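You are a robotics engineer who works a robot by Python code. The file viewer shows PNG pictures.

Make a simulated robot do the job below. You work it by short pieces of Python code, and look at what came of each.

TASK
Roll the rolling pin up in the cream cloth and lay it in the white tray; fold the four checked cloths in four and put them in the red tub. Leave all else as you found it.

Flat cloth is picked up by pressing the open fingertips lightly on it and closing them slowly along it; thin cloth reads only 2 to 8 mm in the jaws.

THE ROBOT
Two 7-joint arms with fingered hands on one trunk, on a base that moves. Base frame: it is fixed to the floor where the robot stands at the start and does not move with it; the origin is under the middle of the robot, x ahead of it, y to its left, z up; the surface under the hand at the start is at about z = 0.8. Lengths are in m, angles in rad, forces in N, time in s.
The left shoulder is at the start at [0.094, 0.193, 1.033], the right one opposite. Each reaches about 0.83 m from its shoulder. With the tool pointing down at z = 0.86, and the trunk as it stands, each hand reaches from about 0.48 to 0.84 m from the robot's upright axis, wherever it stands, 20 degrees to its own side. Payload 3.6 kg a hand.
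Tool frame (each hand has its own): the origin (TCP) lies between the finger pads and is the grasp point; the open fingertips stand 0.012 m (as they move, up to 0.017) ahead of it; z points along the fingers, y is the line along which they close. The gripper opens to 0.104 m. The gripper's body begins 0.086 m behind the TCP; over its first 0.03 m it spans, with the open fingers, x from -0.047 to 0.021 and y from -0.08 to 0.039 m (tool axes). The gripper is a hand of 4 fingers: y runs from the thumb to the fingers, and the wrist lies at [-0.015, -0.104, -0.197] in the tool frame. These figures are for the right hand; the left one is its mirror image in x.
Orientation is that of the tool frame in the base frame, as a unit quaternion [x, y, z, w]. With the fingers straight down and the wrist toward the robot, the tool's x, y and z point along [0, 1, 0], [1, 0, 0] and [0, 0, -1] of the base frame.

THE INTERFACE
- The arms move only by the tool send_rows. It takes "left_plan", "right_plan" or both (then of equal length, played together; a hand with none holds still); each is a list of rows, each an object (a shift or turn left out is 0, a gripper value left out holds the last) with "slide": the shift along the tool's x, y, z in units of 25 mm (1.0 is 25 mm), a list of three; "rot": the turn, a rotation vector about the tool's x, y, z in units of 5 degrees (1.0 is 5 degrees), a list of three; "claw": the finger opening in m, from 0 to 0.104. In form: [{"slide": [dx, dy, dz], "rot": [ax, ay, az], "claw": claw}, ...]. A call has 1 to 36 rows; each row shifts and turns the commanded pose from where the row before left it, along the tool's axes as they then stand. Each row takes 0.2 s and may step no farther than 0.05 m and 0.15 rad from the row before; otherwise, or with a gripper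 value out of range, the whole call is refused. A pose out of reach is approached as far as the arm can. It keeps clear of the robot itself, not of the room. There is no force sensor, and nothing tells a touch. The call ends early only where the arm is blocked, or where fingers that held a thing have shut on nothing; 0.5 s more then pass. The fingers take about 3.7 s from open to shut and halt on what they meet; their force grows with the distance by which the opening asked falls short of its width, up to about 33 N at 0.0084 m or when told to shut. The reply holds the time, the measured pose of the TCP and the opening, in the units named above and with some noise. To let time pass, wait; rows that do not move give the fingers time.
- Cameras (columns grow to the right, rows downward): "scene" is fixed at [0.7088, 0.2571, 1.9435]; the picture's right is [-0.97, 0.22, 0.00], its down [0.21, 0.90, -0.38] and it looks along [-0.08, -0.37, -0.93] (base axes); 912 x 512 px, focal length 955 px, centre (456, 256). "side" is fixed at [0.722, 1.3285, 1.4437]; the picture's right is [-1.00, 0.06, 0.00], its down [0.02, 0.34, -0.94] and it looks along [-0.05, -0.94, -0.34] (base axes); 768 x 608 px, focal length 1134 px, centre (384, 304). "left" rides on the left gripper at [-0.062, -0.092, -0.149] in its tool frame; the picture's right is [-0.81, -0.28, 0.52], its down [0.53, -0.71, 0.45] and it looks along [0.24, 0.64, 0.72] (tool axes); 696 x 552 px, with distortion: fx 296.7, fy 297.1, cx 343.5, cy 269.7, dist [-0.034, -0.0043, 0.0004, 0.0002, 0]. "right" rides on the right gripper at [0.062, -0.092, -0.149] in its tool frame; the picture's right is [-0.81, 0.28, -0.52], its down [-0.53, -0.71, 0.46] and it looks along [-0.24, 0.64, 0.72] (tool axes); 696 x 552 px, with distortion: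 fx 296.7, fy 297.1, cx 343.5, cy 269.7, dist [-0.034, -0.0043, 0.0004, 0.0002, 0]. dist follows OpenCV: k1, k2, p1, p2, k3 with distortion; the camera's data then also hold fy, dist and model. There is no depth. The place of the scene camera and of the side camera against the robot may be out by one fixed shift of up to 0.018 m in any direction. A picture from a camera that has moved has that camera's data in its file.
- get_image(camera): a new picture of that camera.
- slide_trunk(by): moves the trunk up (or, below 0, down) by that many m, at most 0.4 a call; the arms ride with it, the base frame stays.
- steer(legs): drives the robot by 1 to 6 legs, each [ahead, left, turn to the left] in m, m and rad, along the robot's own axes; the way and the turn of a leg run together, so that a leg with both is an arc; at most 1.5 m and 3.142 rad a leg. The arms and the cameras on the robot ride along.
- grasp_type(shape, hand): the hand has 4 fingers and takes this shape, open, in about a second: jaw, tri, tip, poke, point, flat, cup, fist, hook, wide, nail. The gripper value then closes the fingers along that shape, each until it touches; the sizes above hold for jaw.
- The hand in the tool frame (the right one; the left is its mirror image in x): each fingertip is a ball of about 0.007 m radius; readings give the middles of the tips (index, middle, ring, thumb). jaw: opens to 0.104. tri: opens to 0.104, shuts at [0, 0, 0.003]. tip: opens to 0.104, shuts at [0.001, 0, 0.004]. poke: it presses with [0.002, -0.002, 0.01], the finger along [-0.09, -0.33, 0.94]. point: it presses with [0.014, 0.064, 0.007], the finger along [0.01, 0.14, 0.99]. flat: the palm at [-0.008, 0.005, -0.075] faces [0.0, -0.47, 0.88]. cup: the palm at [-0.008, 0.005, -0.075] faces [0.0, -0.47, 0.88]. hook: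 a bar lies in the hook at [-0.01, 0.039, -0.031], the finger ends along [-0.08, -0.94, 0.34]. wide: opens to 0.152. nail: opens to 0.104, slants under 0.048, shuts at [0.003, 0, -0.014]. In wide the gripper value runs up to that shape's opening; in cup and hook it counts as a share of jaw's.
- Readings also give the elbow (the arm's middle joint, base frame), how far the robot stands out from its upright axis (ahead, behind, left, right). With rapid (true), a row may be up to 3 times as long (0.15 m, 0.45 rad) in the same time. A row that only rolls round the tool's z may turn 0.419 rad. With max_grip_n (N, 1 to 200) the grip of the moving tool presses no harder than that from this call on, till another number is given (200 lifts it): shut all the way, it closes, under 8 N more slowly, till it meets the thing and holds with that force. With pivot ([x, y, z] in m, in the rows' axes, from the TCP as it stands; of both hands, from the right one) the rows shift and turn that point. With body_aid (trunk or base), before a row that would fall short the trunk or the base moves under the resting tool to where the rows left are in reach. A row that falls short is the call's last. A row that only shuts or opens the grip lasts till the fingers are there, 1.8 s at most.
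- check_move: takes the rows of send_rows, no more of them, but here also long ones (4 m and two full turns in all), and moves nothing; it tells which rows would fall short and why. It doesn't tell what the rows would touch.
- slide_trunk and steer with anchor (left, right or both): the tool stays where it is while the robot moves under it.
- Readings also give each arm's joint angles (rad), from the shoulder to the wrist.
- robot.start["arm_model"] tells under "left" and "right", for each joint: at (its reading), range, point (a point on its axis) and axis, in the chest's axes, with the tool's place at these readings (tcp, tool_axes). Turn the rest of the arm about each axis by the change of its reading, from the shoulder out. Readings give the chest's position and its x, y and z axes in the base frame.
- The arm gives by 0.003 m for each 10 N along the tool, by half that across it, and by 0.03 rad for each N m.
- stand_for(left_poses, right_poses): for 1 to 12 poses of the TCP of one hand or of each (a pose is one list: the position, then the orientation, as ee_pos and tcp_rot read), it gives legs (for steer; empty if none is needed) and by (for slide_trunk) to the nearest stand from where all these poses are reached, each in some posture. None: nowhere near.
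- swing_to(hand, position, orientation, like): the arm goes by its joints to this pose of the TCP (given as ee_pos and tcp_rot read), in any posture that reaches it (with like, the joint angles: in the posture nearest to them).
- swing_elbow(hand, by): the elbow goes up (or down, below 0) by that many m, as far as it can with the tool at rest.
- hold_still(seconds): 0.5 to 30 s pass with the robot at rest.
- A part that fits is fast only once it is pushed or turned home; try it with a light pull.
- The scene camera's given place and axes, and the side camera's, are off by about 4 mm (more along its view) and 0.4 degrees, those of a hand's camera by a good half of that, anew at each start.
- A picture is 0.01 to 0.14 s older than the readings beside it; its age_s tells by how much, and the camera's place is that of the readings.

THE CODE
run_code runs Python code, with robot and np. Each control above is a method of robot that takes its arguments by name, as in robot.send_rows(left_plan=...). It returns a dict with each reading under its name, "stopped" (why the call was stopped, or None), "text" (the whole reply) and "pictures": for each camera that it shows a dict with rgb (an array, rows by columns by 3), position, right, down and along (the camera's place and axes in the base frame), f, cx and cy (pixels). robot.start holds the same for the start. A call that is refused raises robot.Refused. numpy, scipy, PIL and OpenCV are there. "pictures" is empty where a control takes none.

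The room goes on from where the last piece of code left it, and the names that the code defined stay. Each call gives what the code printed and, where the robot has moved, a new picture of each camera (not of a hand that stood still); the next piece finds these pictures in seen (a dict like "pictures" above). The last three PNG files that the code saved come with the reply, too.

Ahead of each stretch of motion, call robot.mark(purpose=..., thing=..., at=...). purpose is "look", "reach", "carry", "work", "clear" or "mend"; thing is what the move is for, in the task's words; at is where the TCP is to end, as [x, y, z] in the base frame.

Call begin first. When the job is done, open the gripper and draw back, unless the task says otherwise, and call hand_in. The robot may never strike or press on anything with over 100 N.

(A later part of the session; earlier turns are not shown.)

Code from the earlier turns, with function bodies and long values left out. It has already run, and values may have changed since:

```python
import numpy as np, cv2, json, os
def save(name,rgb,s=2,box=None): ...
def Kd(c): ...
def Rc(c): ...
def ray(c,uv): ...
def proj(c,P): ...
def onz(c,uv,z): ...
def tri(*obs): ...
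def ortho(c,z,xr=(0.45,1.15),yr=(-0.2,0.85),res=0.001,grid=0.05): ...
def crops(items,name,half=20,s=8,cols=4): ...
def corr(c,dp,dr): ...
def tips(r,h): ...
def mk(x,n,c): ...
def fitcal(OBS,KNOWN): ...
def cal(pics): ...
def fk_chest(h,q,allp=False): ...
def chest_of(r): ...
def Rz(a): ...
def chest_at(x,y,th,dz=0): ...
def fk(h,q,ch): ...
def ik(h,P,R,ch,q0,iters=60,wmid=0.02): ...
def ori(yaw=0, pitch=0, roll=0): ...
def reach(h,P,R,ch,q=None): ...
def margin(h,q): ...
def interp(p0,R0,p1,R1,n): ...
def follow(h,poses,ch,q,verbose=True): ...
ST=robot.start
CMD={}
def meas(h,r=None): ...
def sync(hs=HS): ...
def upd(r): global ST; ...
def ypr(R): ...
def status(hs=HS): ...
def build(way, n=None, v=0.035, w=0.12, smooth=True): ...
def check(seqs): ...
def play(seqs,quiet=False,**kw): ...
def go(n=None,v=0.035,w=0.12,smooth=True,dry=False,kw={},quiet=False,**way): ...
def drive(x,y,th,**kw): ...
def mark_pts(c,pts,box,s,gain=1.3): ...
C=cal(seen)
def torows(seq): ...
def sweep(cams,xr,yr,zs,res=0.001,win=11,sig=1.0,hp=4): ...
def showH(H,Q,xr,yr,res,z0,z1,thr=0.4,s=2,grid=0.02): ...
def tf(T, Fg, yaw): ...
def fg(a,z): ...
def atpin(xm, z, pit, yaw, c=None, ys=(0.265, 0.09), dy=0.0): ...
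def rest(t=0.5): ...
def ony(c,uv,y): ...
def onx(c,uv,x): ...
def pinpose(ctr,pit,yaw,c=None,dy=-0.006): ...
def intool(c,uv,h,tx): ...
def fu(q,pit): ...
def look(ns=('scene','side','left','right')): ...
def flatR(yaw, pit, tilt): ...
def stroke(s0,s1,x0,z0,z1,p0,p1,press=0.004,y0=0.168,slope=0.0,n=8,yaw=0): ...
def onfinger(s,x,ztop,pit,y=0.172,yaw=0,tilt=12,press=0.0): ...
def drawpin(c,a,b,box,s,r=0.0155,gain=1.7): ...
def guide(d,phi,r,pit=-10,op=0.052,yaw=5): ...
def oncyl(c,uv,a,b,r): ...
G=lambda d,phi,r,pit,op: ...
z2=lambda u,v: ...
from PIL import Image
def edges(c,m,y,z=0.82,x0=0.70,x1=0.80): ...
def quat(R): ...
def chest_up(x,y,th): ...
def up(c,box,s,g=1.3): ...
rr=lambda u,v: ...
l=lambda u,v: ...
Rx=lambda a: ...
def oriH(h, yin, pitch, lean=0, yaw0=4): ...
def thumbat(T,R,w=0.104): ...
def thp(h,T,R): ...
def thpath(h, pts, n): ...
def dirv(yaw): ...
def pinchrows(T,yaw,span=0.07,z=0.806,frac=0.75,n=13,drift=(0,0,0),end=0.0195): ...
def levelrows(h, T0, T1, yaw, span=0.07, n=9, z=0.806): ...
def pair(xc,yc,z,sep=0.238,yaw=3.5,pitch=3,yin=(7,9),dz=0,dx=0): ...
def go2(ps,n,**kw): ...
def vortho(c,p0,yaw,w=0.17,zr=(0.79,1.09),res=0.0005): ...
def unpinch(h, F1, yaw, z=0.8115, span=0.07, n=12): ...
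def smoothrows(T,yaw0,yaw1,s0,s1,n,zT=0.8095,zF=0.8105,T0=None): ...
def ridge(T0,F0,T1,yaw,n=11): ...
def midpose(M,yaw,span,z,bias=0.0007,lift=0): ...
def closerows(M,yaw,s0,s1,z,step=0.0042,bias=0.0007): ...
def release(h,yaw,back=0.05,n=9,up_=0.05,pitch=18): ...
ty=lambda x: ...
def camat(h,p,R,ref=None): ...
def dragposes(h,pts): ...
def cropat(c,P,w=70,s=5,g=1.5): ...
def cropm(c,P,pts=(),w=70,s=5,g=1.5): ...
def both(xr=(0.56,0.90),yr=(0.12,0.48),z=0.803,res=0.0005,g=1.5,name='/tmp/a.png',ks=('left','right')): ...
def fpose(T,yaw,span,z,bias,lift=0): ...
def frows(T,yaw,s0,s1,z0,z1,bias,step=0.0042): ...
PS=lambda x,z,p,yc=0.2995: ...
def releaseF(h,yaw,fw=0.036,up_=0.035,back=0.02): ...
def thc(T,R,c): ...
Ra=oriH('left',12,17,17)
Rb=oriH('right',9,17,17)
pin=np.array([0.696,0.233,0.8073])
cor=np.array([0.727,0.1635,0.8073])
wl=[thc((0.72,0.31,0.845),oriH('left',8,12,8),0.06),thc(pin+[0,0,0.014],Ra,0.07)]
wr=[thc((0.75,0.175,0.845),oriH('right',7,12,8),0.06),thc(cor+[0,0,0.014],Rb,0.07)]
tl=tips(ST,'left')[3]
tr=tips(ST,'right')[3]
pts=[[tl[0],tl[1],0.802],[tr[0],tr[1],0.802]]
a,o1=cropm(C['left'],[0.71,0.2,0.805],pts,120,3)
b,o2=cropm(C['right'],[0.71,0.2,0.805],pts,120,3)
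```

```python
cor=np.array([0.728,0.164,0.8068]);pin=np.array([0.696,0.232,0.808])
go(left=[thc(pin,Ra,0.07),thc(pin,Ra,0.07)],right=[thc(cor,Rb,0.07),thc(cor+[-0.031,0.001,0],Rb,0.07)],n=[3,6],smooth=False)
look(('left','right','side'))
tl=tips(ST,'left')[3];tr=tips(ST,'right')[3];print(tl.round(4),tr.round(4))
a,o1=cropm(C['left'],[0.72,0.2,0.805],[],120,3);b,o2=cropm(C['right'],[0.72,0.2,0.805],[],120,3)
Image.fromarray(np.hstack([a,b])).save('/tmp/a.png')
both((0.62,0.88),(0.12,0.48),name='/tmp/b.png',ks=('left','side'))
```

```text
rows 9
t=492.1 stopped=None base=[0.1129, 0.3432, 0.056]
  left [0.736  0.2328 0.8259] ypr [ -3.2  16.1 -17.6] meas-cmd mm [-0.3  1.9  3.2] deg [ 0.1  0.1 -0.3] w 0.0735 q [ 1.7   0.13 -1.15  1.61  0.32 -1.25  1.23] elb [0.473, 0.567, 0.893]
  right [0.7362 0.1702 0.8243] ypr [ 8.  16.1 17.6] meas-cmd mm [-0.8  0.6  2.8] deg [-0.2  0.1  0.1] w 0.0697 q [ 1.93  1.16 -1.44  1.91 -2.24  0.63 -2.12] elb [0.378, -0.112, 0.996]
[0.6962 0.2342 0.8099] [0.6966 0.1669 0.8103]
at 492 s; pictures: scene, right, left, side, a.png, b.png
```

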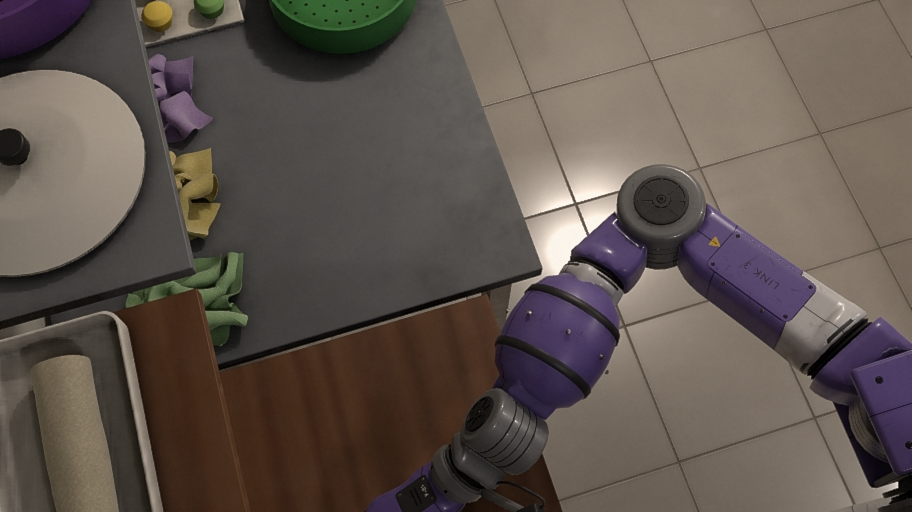

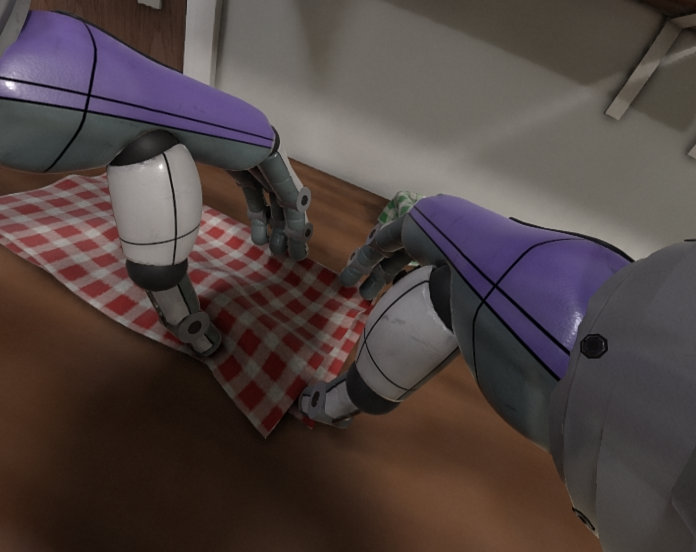

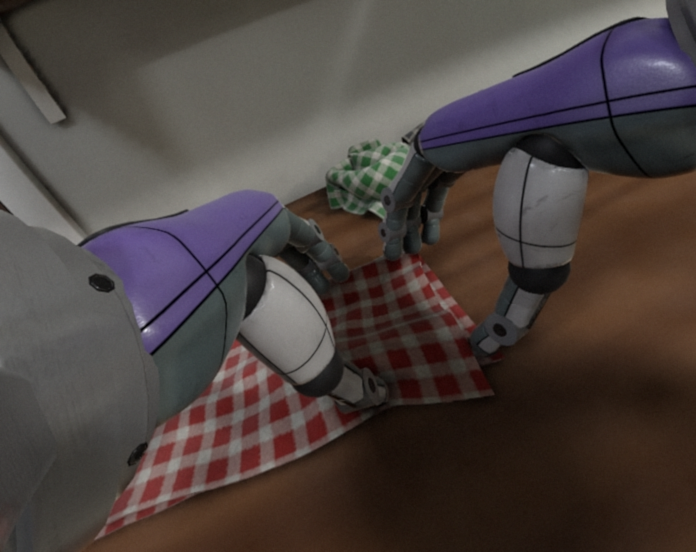

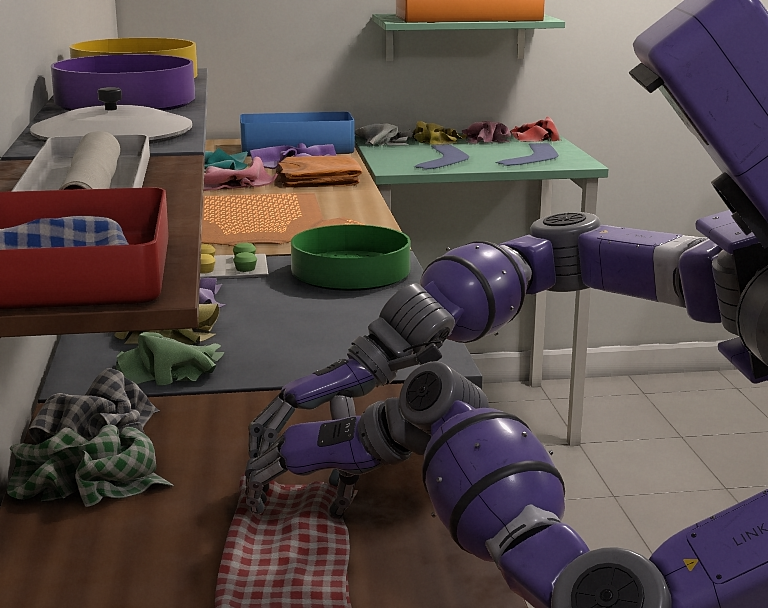

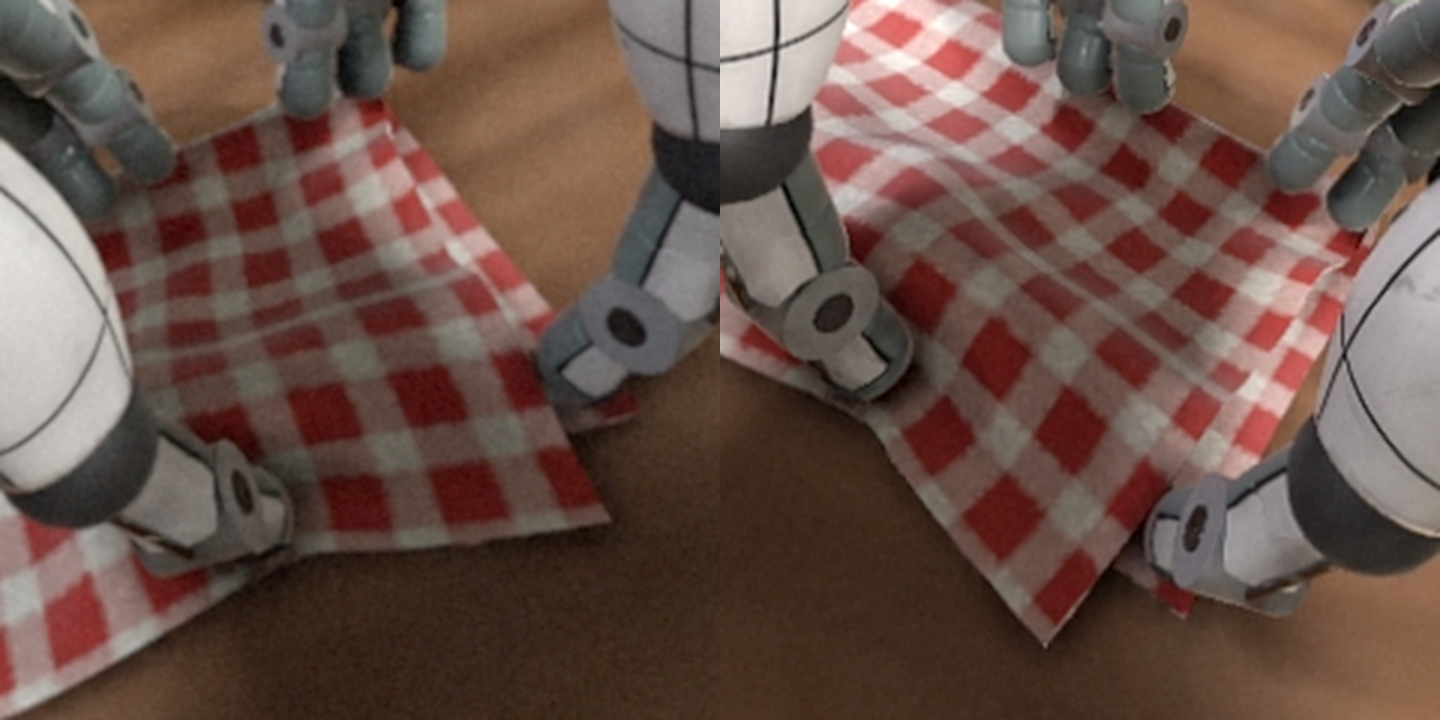

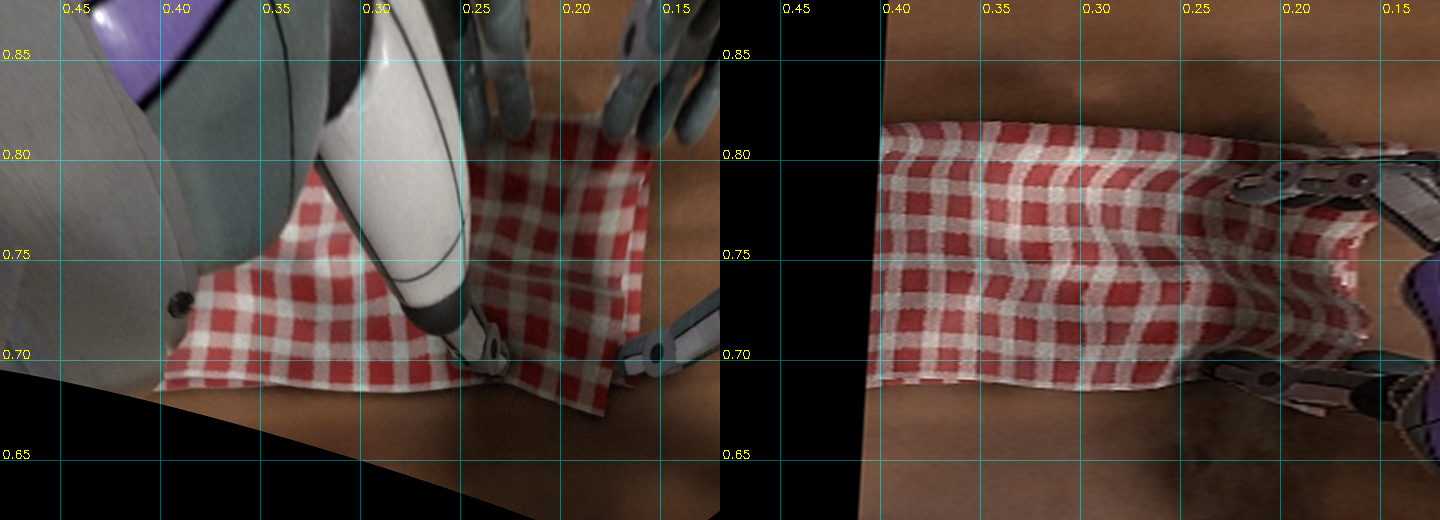

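```python
cor2=cor+[-0.042,0.002,0]
go(right=[thc(cor2,Rb,0.07)],n=[3],smooth=False)
M2=np.array([0.748,0.297]);Y2=-90
robot.mark(purpose='reach',thing='red checked cloth',at=[0.748,0.297,0.812])
wl=[thc(pin+[0,0,0.028],Ra,0.07),((0.74,0.27,0.865),ori(-40,8),0.066),midpose(M2,Y2,0.075,0.8075,lift=0.045)]
wr=[thc(cor2+[0,0,0.028],Rb,0.07),((0.70,0.11,0.89),oriH('right',10,14,8),0.07),((0.66,0.03,0.93),ori(20,12),0.07)]
s=go(left=wl,right=wr,n=[2,5,6],dry=True)
play(s,max_grip_n=200)
look(('left','right','side'))
both((0.62,0.88),(0.12,0.48),ks=('left','right'))
both((0.62,0.88),(0.12,0.48),name='/tmp/b.png',ks=('side',))
```

```text
rows 3
t=493.0 stopped=None base=[0.1128, 0.3432, 0.056]
  right [0.7251 0.1712 0.8245] ypr [ 8.1 16.2 17.6] meas-cmd mm [-0.9  0.6  3. ] deg [-0.2  0.   0.2] w 0.07 q [ 1.92  1.18 -1.43  1.96 -2.27  0.64 -2.09] elb [0.371, -0.116, 0.997]
rows 15 every row is in reach
left fingertips at the last pose, as now bent (base frame): [[0.742, 0.256, 0.852], [0.759, 0.256, 0.852], [0.776, 0.256, 0.856], [0.748, 0.341, 0.851]]
right fingertips at the last pose, as now bent (base frame): [[0.696, 0.049, 0.934], [0.702, 0.033, 0.935], [0.707, 0.017, 0.938], [0.62, 0.015, 0.918]]
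rows 15
t=496.5 stopped=None base=[0.1128, 0.3432, 0.058]
  left [0.7474 0.2976 0.8555] ypr [-90.    1.4   0. ] meas-cmd mm [-0.6  0.5 -0.5] deg [-0.1 -0.  -0. ] w 0.0574 q [ 2.05 -0.   -1.    0.7   1.6  -1.44 -1.01] elb [0.506, 0.531, 1.001]
  right [0.6583 0.0301 0.9298] ypr [20.1 12.3  0.3] meas-cmd mm [-1.7  0.1 -0.2] deg [ 0.4 -0.1  0.2] w 0.0684 q [ 2.17  1.54 -1.31  2.01 -1.65  0.93 -2.91] elb [0.273, -0.154, 1.04]
at 496 s; pictures: scene, right, left, side, a.png, b.png
```

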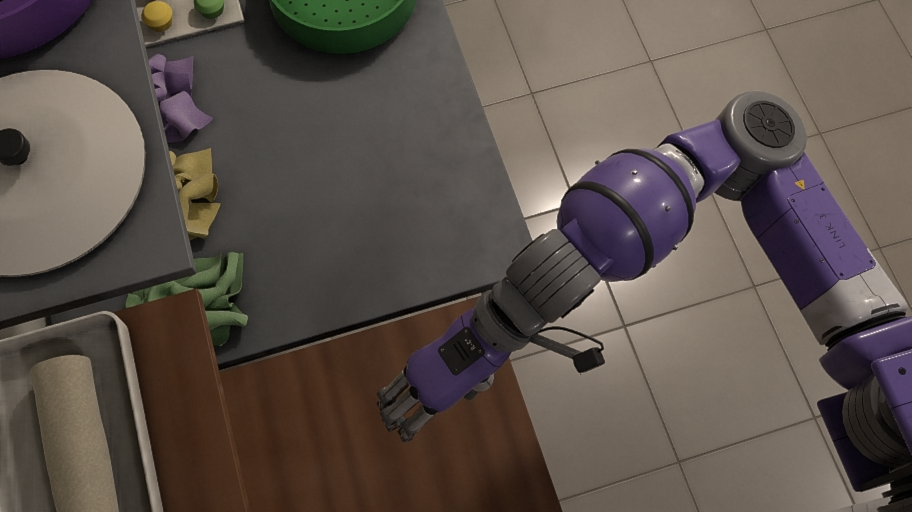

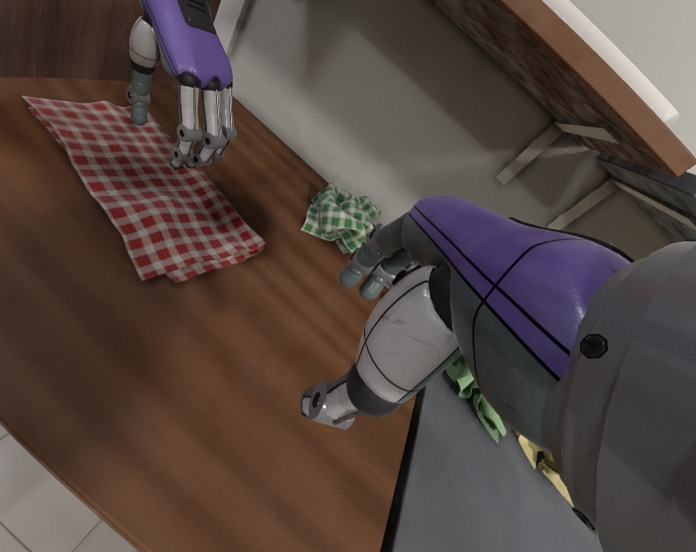

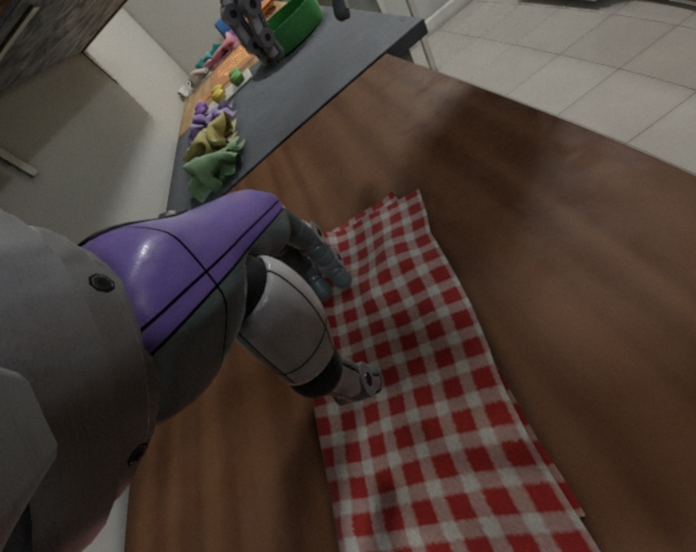

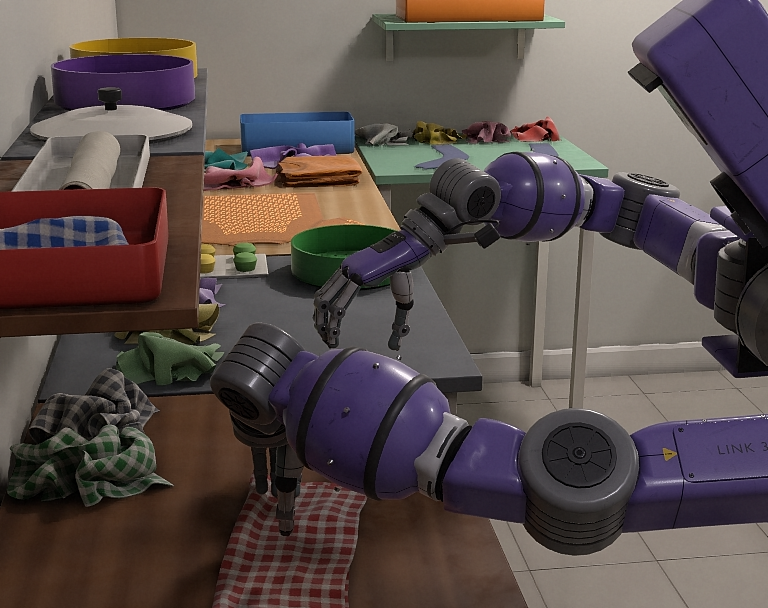

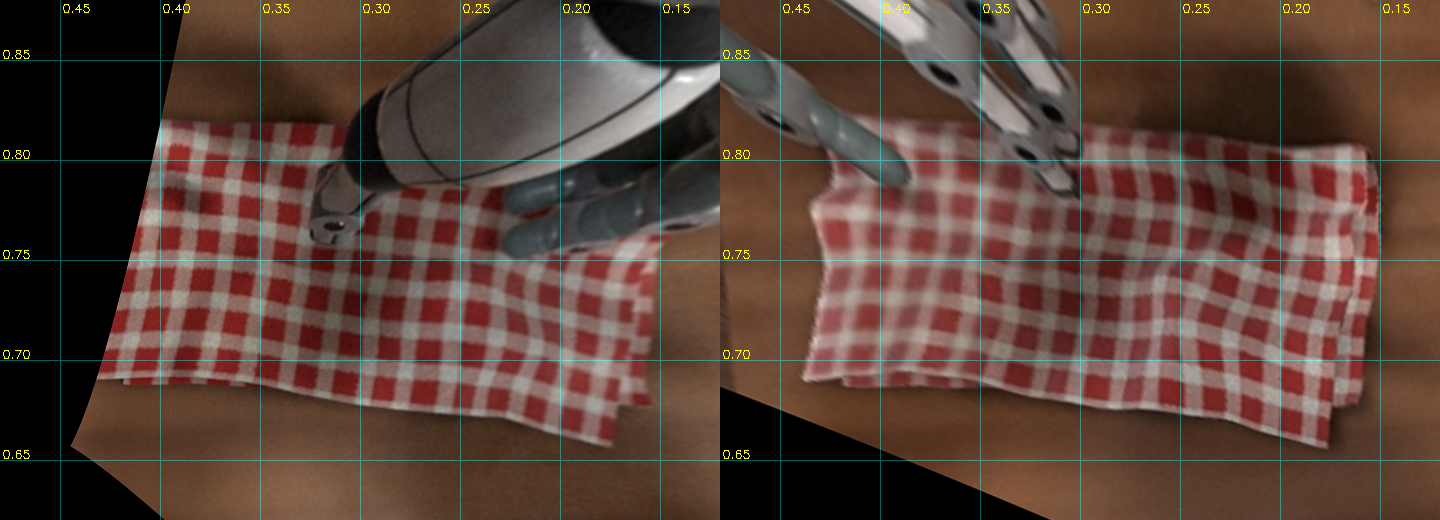

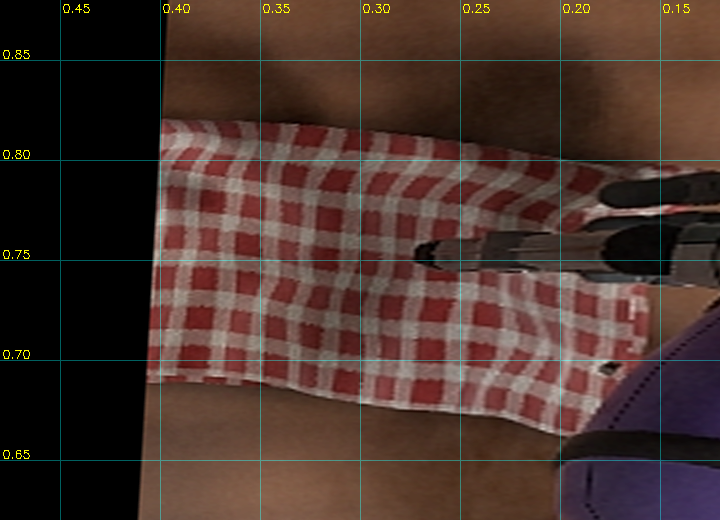

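```python
Y2=-94.5;SP=0.074;M2=np.array([0.744,0.2955]);T2=M2-dirv(Y2)[:2]*SP/2;Z2=0.8092;B2=-0.0002
Cr3={k:dict(v) for k,v in C.items()}
go(left=[fpose(T2,Y2,SP,Z2,B2,0.01),fpose(T2,Y2,SP,Z2,B2)],n=[4,2])
print(tips(ST,'left').round(4).tolist())
cl=frows(T2,Y2,SP,0.044,Z2,Z2,B2)
go(left=cl,n=[1]*len(cl),smooth=False)
print(tips(ST,'left').round(4).tolist())
look(('left','right','side'))
both((0.62,0.88),(0.12,0.48),ks=('left','right'))
a,o1=cropm(C['left'],CMD['left'][0],[],100,3.5);b,o2=cropm(C['right'],CMD['left'][0],[],70,5)
Image.fromarray(np.hstack([a,b])).save('/tmp/b.png')
```

```text
rows 6
t=498.2 stopped=None base=[0.1128, 0.3432, 0.056]
  left [0.7438 0.2962 0.8142] ypr [-94.4   0.4   0.2] meas-cmd mm [-0.2  0.7  1.5] deg [ 0.2 -0.3  0.1] w 0.0594 q [ 2.03 -0.03 -1.11  0.62  1.68 -1.4  -1.15] elb [0.504, 0.522, 0.991]
[[0.7352, 0.2592, 0.8105], [0.7524, 0.2597, 0.811], [0.7684, 0.2574, 0.8148], [0.7471, 0.3347, 0.8104]]
rows 7
t=500.1 stopped=None base=[0.1128, 0.3432, 0.058]
  left [0.745  0.3108 0.8144] ypr [-94.5   1.1   0.2] meas-cmd mm [-0.2  0.3  1.7] deg [-0.1 -0.2  0. ] w 0.0253 q [ 2.01  0.01 -1.09  0.65  1.68 -1.41 -1.16] elb [0.504, 0.534, 0.988]
[[0.7378, 0.2911, 0.8107], [0.7546, 0.289, 0.8107], [0.7713, 0.2917, 0.8136], [0.7467, 0.329, 0.8115]]
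at 500 s; pictures: scene, left, side, a.png, b.png
```

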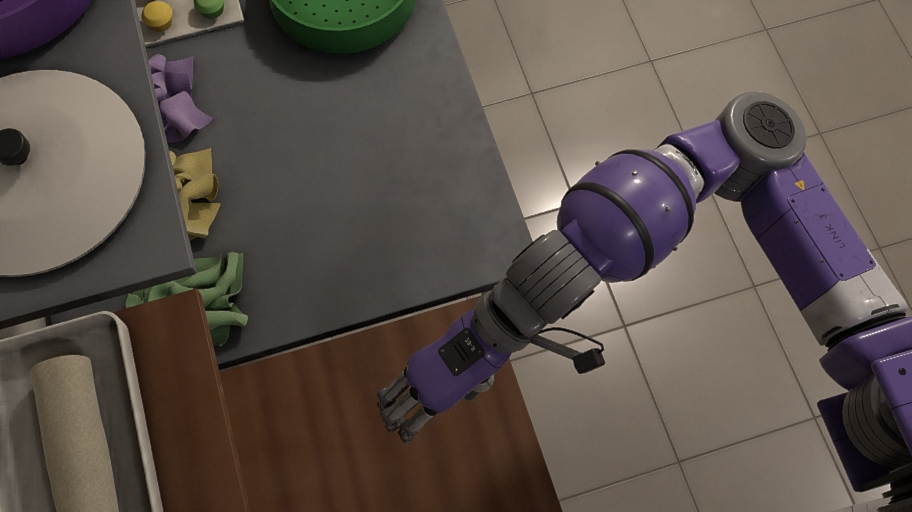

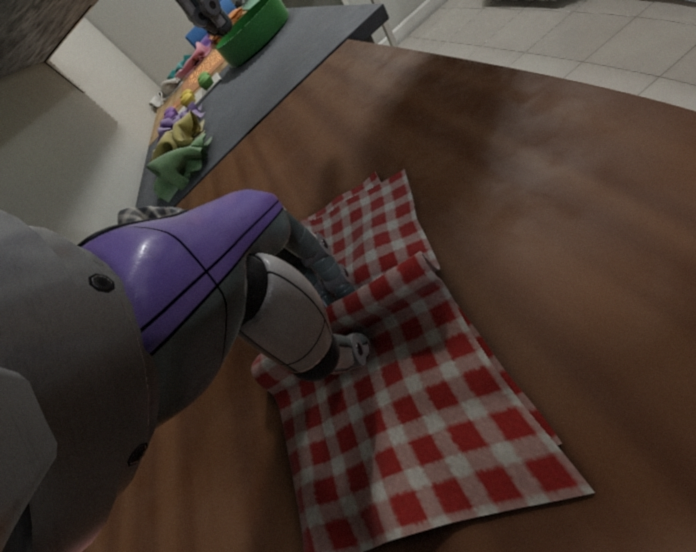

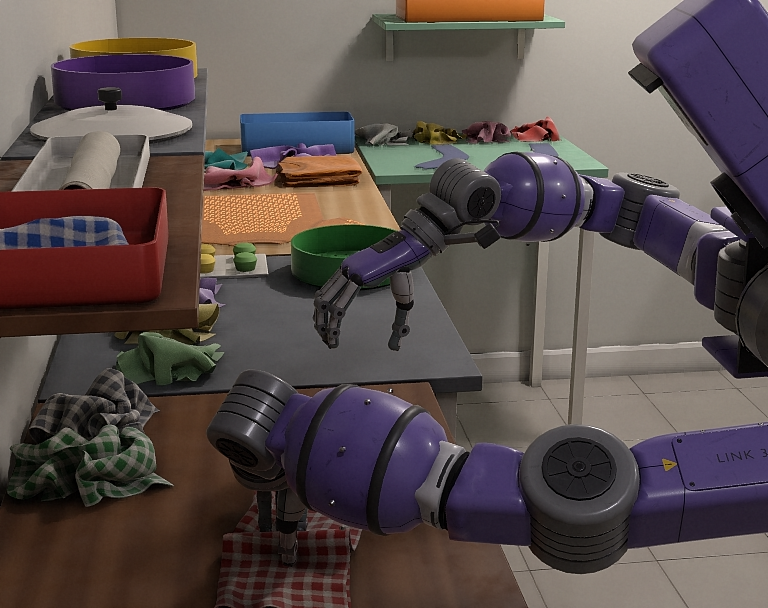

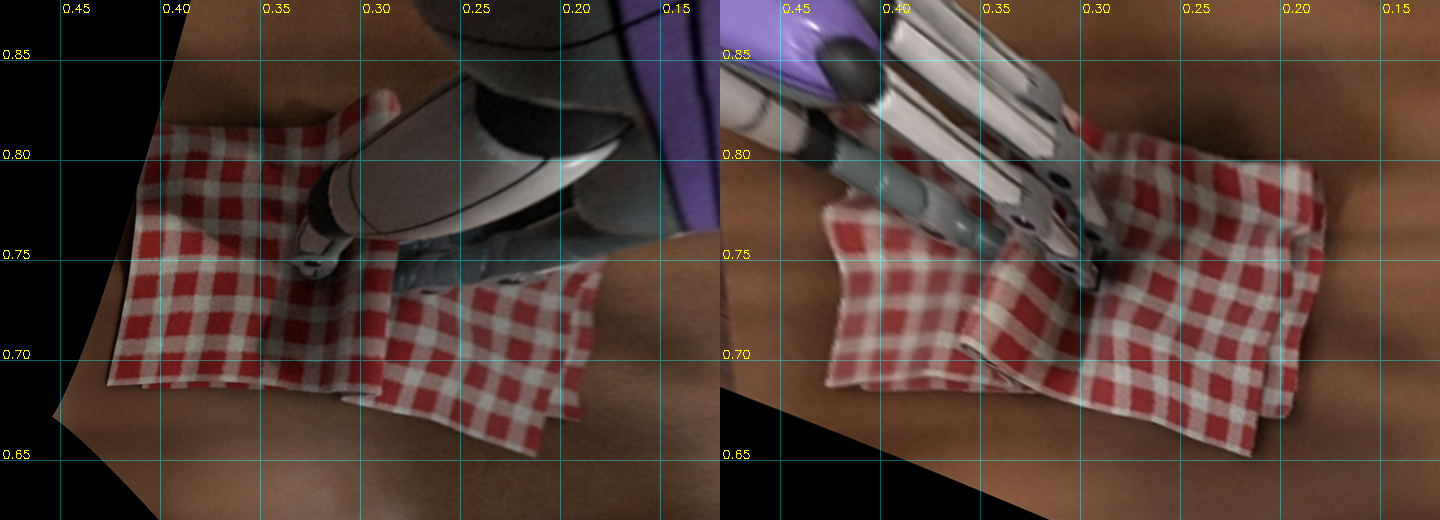

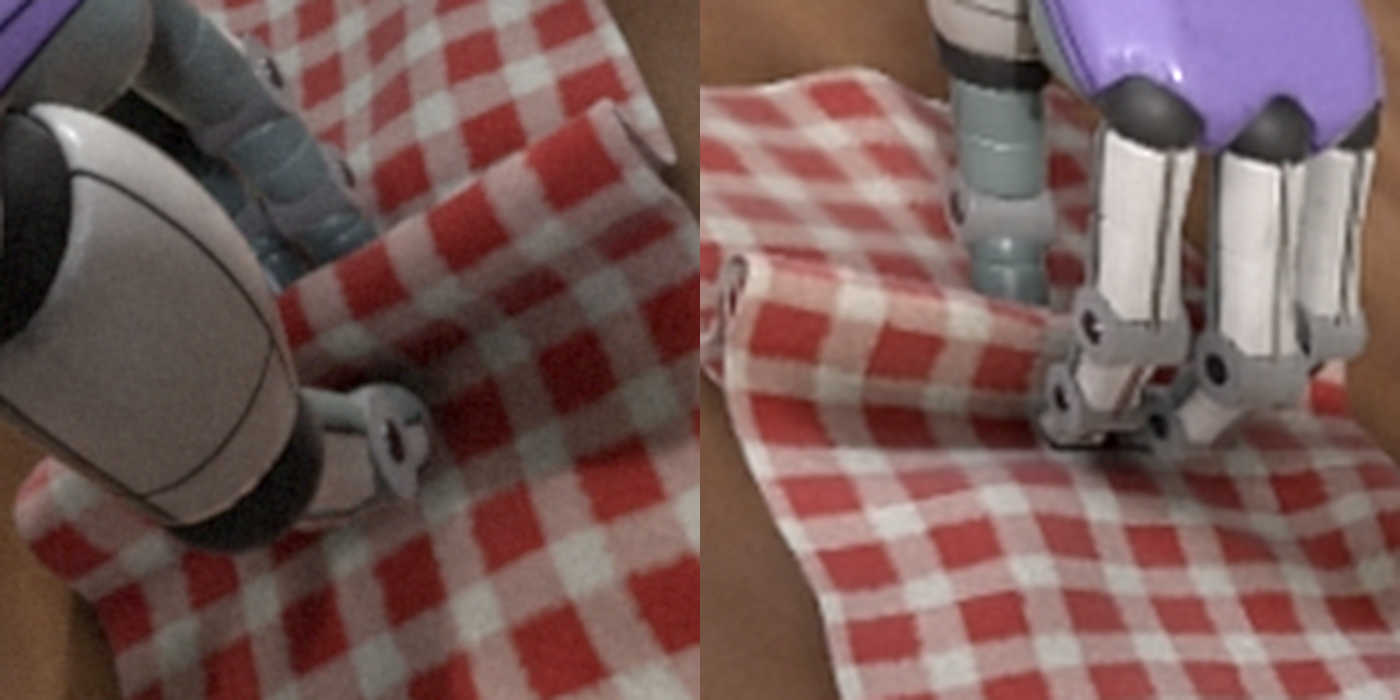

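```python
robot.mark(purpose='work',thing='red checked cloth',at=[0.72,0.33,0.95])
cl=frows(T2,Y2,0.044,0.024,Z2,Z2+0.001,B2,step=0.004)
go(left=cl,n=[1]*len(cl),smooth=False)
go(left=[(None,None,0.0)],n=[2],kw=dict(max_grip_n=12))
print(tips(ST,'left').round(4).tolist())
p=CMD['left'][0].copy()
go(left=[(p+[0,0,0.02],ori(Y2,3)),(p+[-0.012,0.002,0.08],ori(Y2+4,4)),((0.715,0.33,0.95),ori(-75,5))],n=[3,4,4])
look(('left','right','side'))
b,o2=cropm(C['right'],CMD['left'][0]-[0,0,0.06],[],110,4)
Image.fromarray(b).save('/tmp/b.png')
save('/tmp/a.png',up(C['side'],(170,380,470,608),3.8,1.4),1)
```

```text
rows 5
t=501.8 stopped=None base=[0.1128, 0.3432, 0.056]
  left [0.7453 0.3208 0.8131] ypr [-94.5   1.8   0.1] meas-cmd mm [-0.7  0.3 -0.6] deg [ 0.1 -0.1  0. ] w 0.0119 q [ 2.    0.04 -1.08  0.68  1.69 -1.42 -1.16] elb [0.504, 0.544, 0.984]
rows 2
t=502.9 stopped=None base=[0.1128, 0.3432, 0.056]
  left [0.7454 0.3206 0.8141] ypr [-94.4   1.9   0.1] meas-cmd mm [-0.6  0.1  0.4] deg [-0.  -0.1  0.1] w 0.0062 q [ 2.    0.04 -1.08  0.68  1.69 -1.42 -1.16] elb [0.504, 0.543, 0.985]
[[0.7381, 0.3083, 0.8103], [0.7553, 0.3099, 0.8114], [0.7729, 0.3124, 0.8128], [0.7429, 0.3238, 0.8131]]
rows 11
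t=505.7 stopped=None base=[0.1128, 0.3432, 0.056]
  left [0.7143 0.3304 0.9489] ypr [-75.2   5.   -0.1] meas-cmd mm [-0.7  0.4 -1.1] deg [ 0.   0.1 -0.2] w 0.0057 q [ 2.11  0.3  -1.04  1.24  1.64 -1.36 -0.46] elb [0.496, 0.6219, 1.02]
at 507 s; pictures: scene, left, side, b.png, a.png
```

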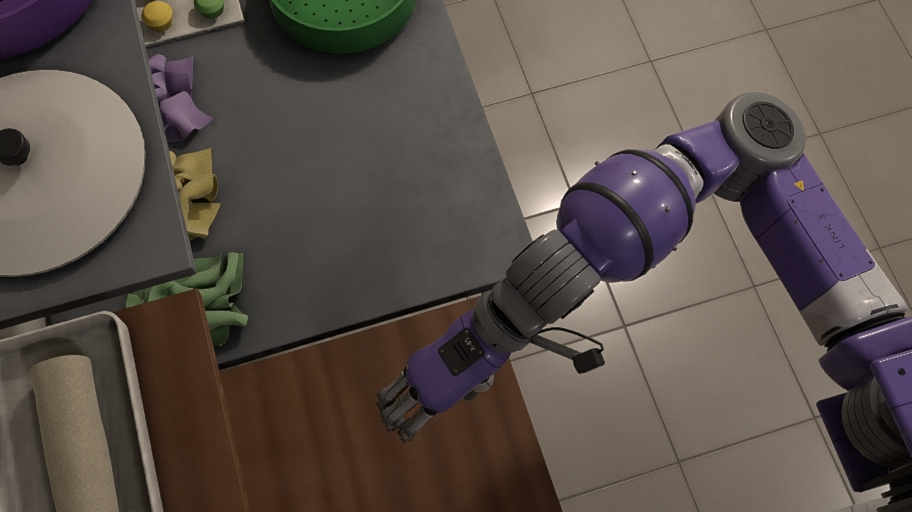

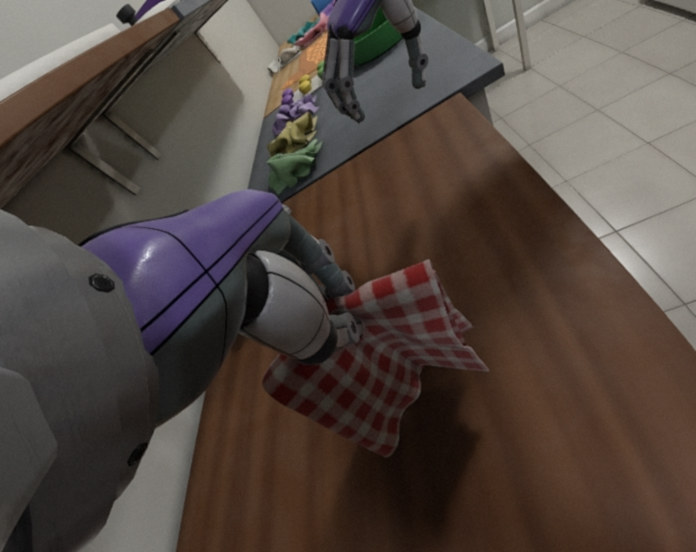

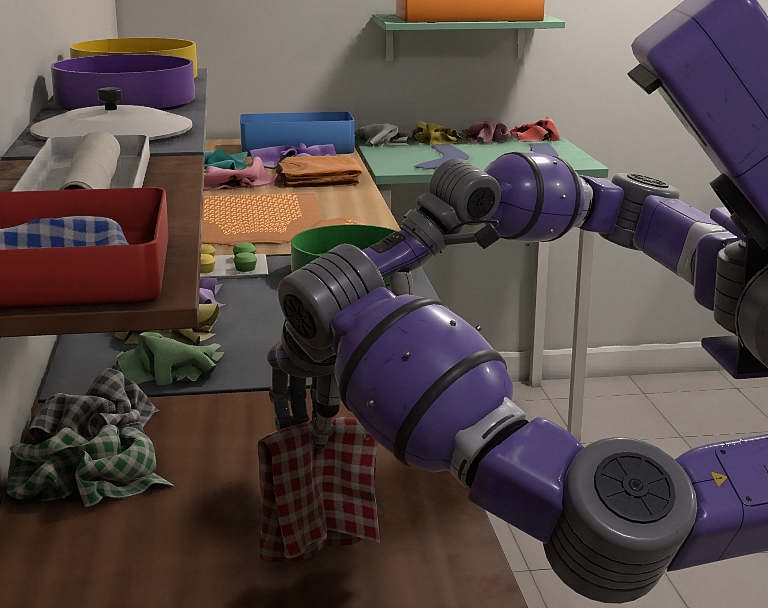

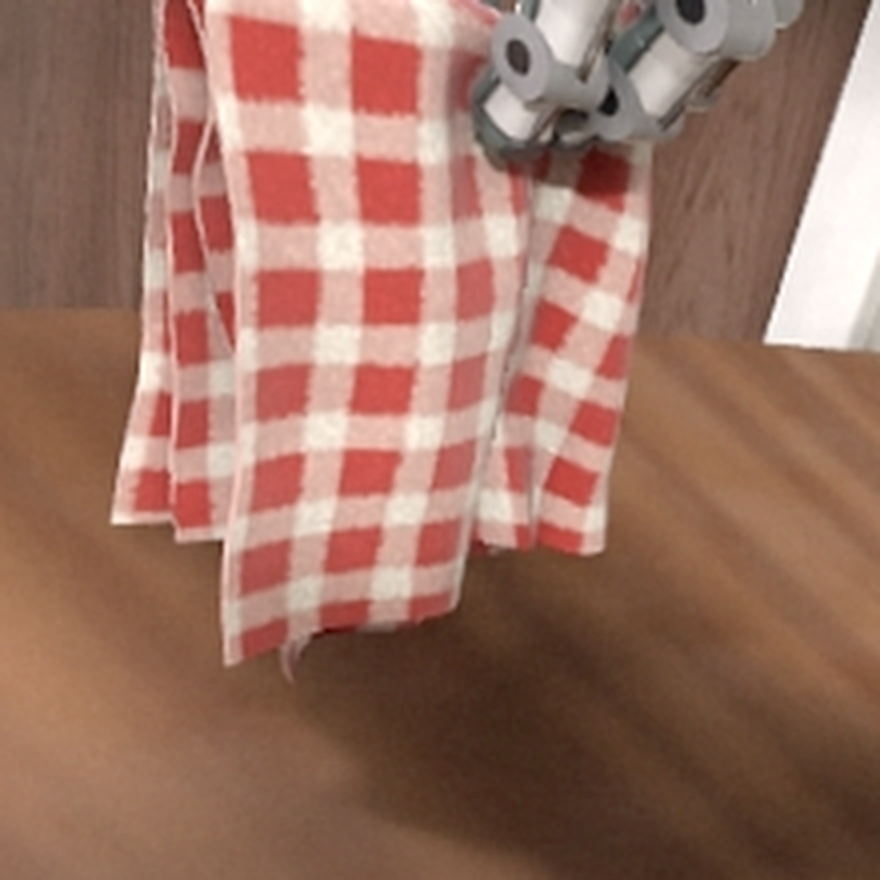

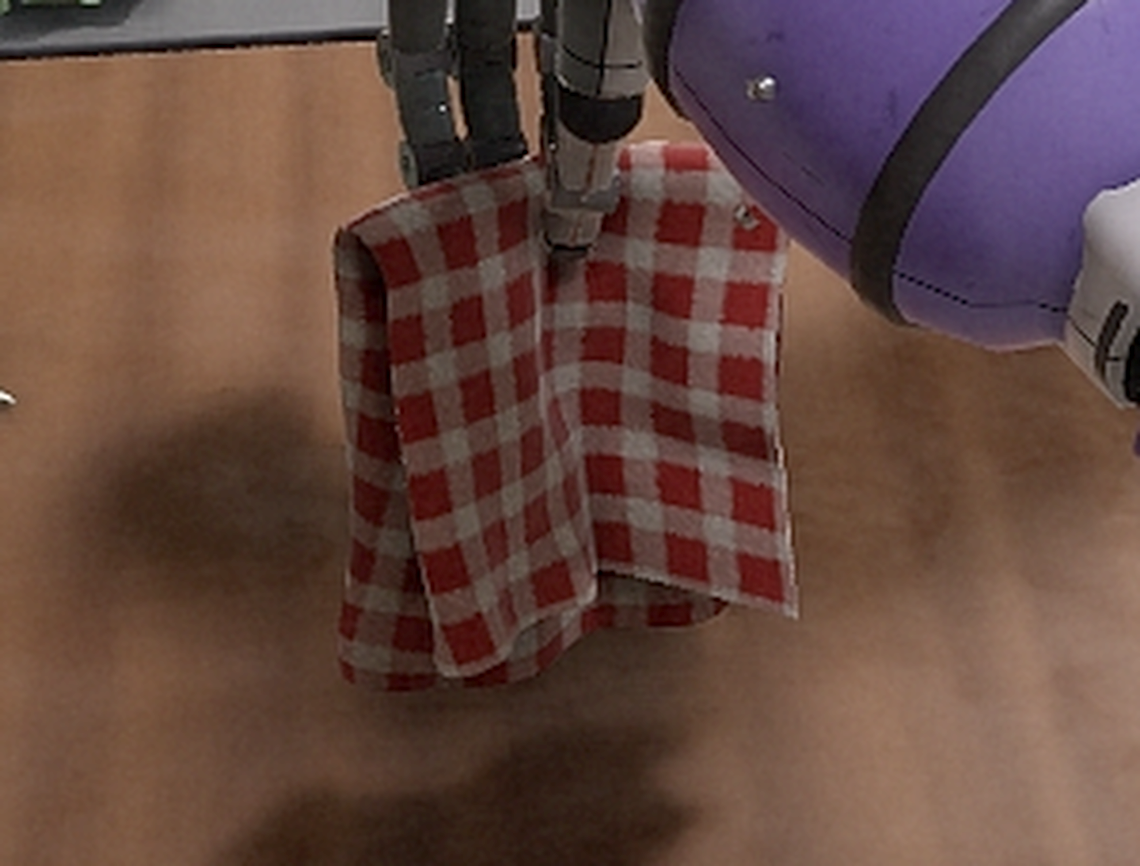

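```python
robot.mark(purpose='carry',thing='red checked cloth',at=[0.985,0.40,1.19])
wl=[((0.665,0.41,1.0),ori(-35,12)),((0.615,0.485,1.045),ori(4,20))]
wr=[((0.62,0.06,0.945),ori(20,12)),((0.58,0.09,0.96),ori(20,12))]
s=go(left=wl,right=wr,n=[6,6],dry=True)
ch=chest_of(ST);q,_=follow('left',wl,ch,np.array(ST['left_joint angles']))
chu=chest_up(0.275,0.245,0.06)
LAY=[(0.777,1.305,20),(0.83,1.275,14),(0.90,1.245,10),(0.96,1.215,8),(0.985,1.19,8)]
_=follow('left',[((x,ty(x),z),ori(4,p)) for x,z,p in LAY],chu,np.array([1.74,0.51,-0.96,1.68,0.7,-1.6,0.87]))
```

```text
rows 12 every row is in reach
left fingertips at the last pose, as now bent (base frame): [[0.628, 0.479, 1.044], [0.623, 0.497, 1.044], [0.618, 0.513, 1.046], [0.613, 0.483, 1.042]]
right fingertips at the last pose, as now bent (base frame): [[0.616, 0.11, 0.965], [0.622, 0.094, 0.966], [0.627, 0.077, 0.969], [0.54, 0.075, 0.948]]
  left [0.665 0.41  1.   ] err=0.000 worst=0.000 q=[ 2.16  0.69 -1.05  1.93  1.27 -1.31  0.55] min margin 0.58@4 elbow=[0.44 0.73 1.04]
  left [0.615 0.485 1.045] err=0.000 worst=0.000 q=[ 2.53  0.83 -1.29  2.27  1.08 -1.68  1.36] min margin 0.24@4 elbow=[0.4  0.76 1.11]
  left [0.777 0.382 1.305] err=0.000 worst=0.000 q=[ 2.09  0.76 -1.43  2.03  1.   -1.5   1.27] min margin 0.48@4 elbow=[0.5  0.64 1.38]
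  left [0.83  0.386 1.275] err=0.000 worst=0.000 q=[ 2.06  0.68 -1.5   1.78  1.05 -1.38  1.14] min margin 0.63@6 elbow=[0.52 0.62 1.38]
  left [0.9   0.391 1.245] err=0.000 worst=0.000 q=[ 1.95  0.53 -1.46  1.41  1.05 -1.28  0.93] min margin 0.73@6 elbow=[0.55 0.59 1.35]
  left [0.96  0.396 1.215] err=0.000 worst=0.000 q=[ 1.85  0.35 -1.39  1.    1.04 -1.18  0.71] min margin 0.75@2 elbow=[0.58 0.53 1.33]
  left [0.985 0.398 1.19 ] err=0.000 worst=0.000 q=[ 1.79  0.25 -1.32  0.8   0.99 -1.11  0.6 ] min margin 0.66@2 elbow=[0.59 0.51 1.32]
at 507 s; pictures: scene, side
```

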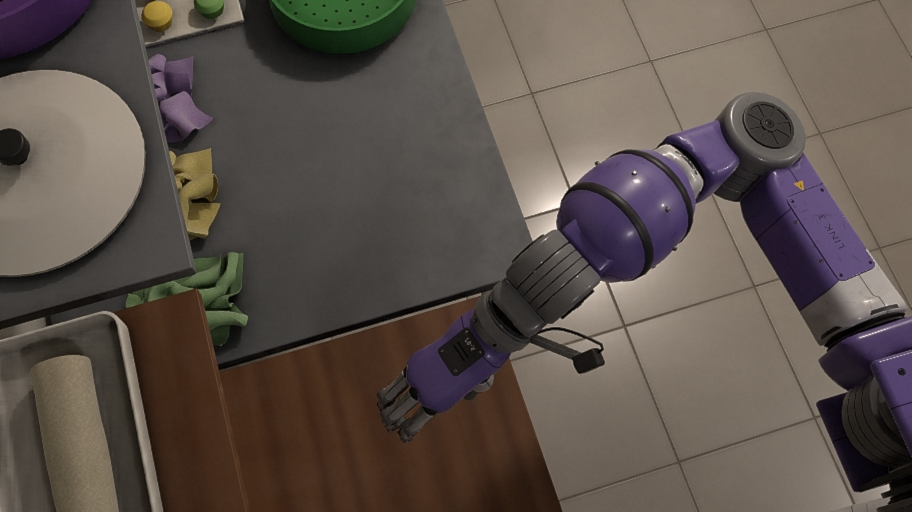

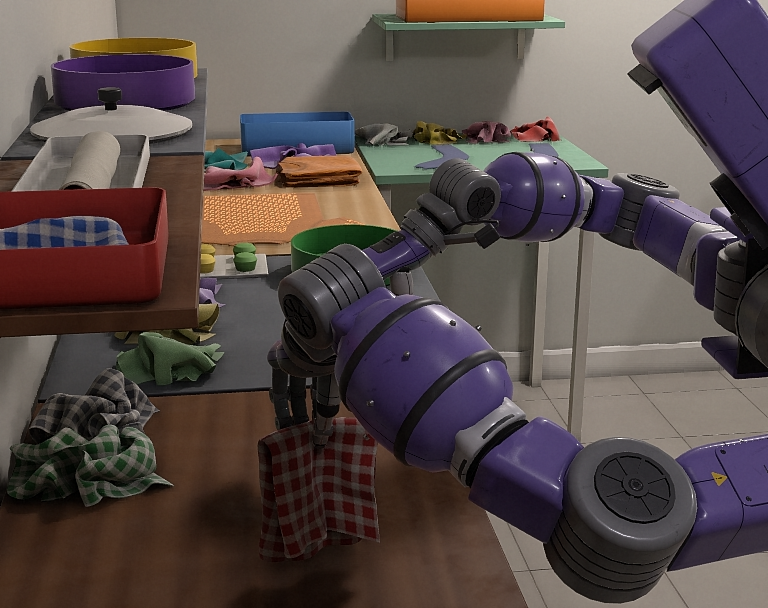

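```python
play(s)
r=upd(robot.slide_trunk(by=0.26));sync();status()
assert r['stopped'] is None
drive(0.275,0.245,0.06)
look()
save('/tmp/a.png',up(C['side'],(0,0,400,340),3),1)
save('/tmp/b.png',up(C['left'],(200,180,620,520),2.6),1)
```

```text
rows 12
t=509.8 stopped=None base=[0.1128, 0.3432, 0.056]
  left [0.6143 0.4855 1.0438] ypr [ 3.7 20.   0.4] meas-cmd mm [-0.7  0.5 -1.2] deg [ 0.4  0.  -0.1] w 0.0062 q [ 2.32  0.77 -1.06  2.28  1.   -1.82  1.28] elb [0.42, 0.751, 1.075]
  right [0.579  0.0898 0.9598] ypr [20.  12.3  0.3] meas-cmd mm [-1.  -0.2 -0.2] deg [ 0.4 -0.1  0.1] w 0.0684 q [ 2.23  1.63 -1.2   2.36 -1.69  1.08 -2.61] elb [0.243, -0.158, 1.044]
t=514.1 stopped=None base=[0.1129, 0.3432, 0.056]
  left [0.6155 0.4851 1.3018] ypr [ 3.8 20.2  0.2] meas-cmd mm [0. 0. 0.] deg [0. 0. 0.] w 0.0062 q [ 1.6   0.59 -0.82  2.03  0.71 -1.82  0.96] elb [0.379, 0.706, 1.272]
  right [0.5795 0.0899 1.2175] ypr [20.1 11.9 -0.1] meas-cmd mm [0. 0. 0.] deg [0. 0. 0.] w 0.0684 q [ 1.34  1.36 -0.77  2.12 -1.81  1.17 -2.68] elb [0.244, -0.146, 1.281]
t=516.6 stopped=None base=[0.2737, 0.2424, 0.06]
  left [0.7787 0.3887 1.3027] ypr [ 4.  20.1  0.1] meas-cmd mm [0. 0. 0.] deg [0. 0. 0.] w 0.0062 q [ 1.6   0.59 -0.82  2.03  0.72 -1.83  0.95] elb [0.542, 0.609, 1.273]
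  right [ 0.7444 -0.0068  1.2188] ypr [20.4 11.9 -0.1] meas-cmd mm [0. 0. 0.] deg [0. 0. 0.] w 0.0684 q [ 1.34  1.36 -0.77  2.12 -1.81  1.17 -2.68] elb [0.41, -0.244, 1.281]
at 518 s; pictures: scene, right, left, side, a.png, b.png
```

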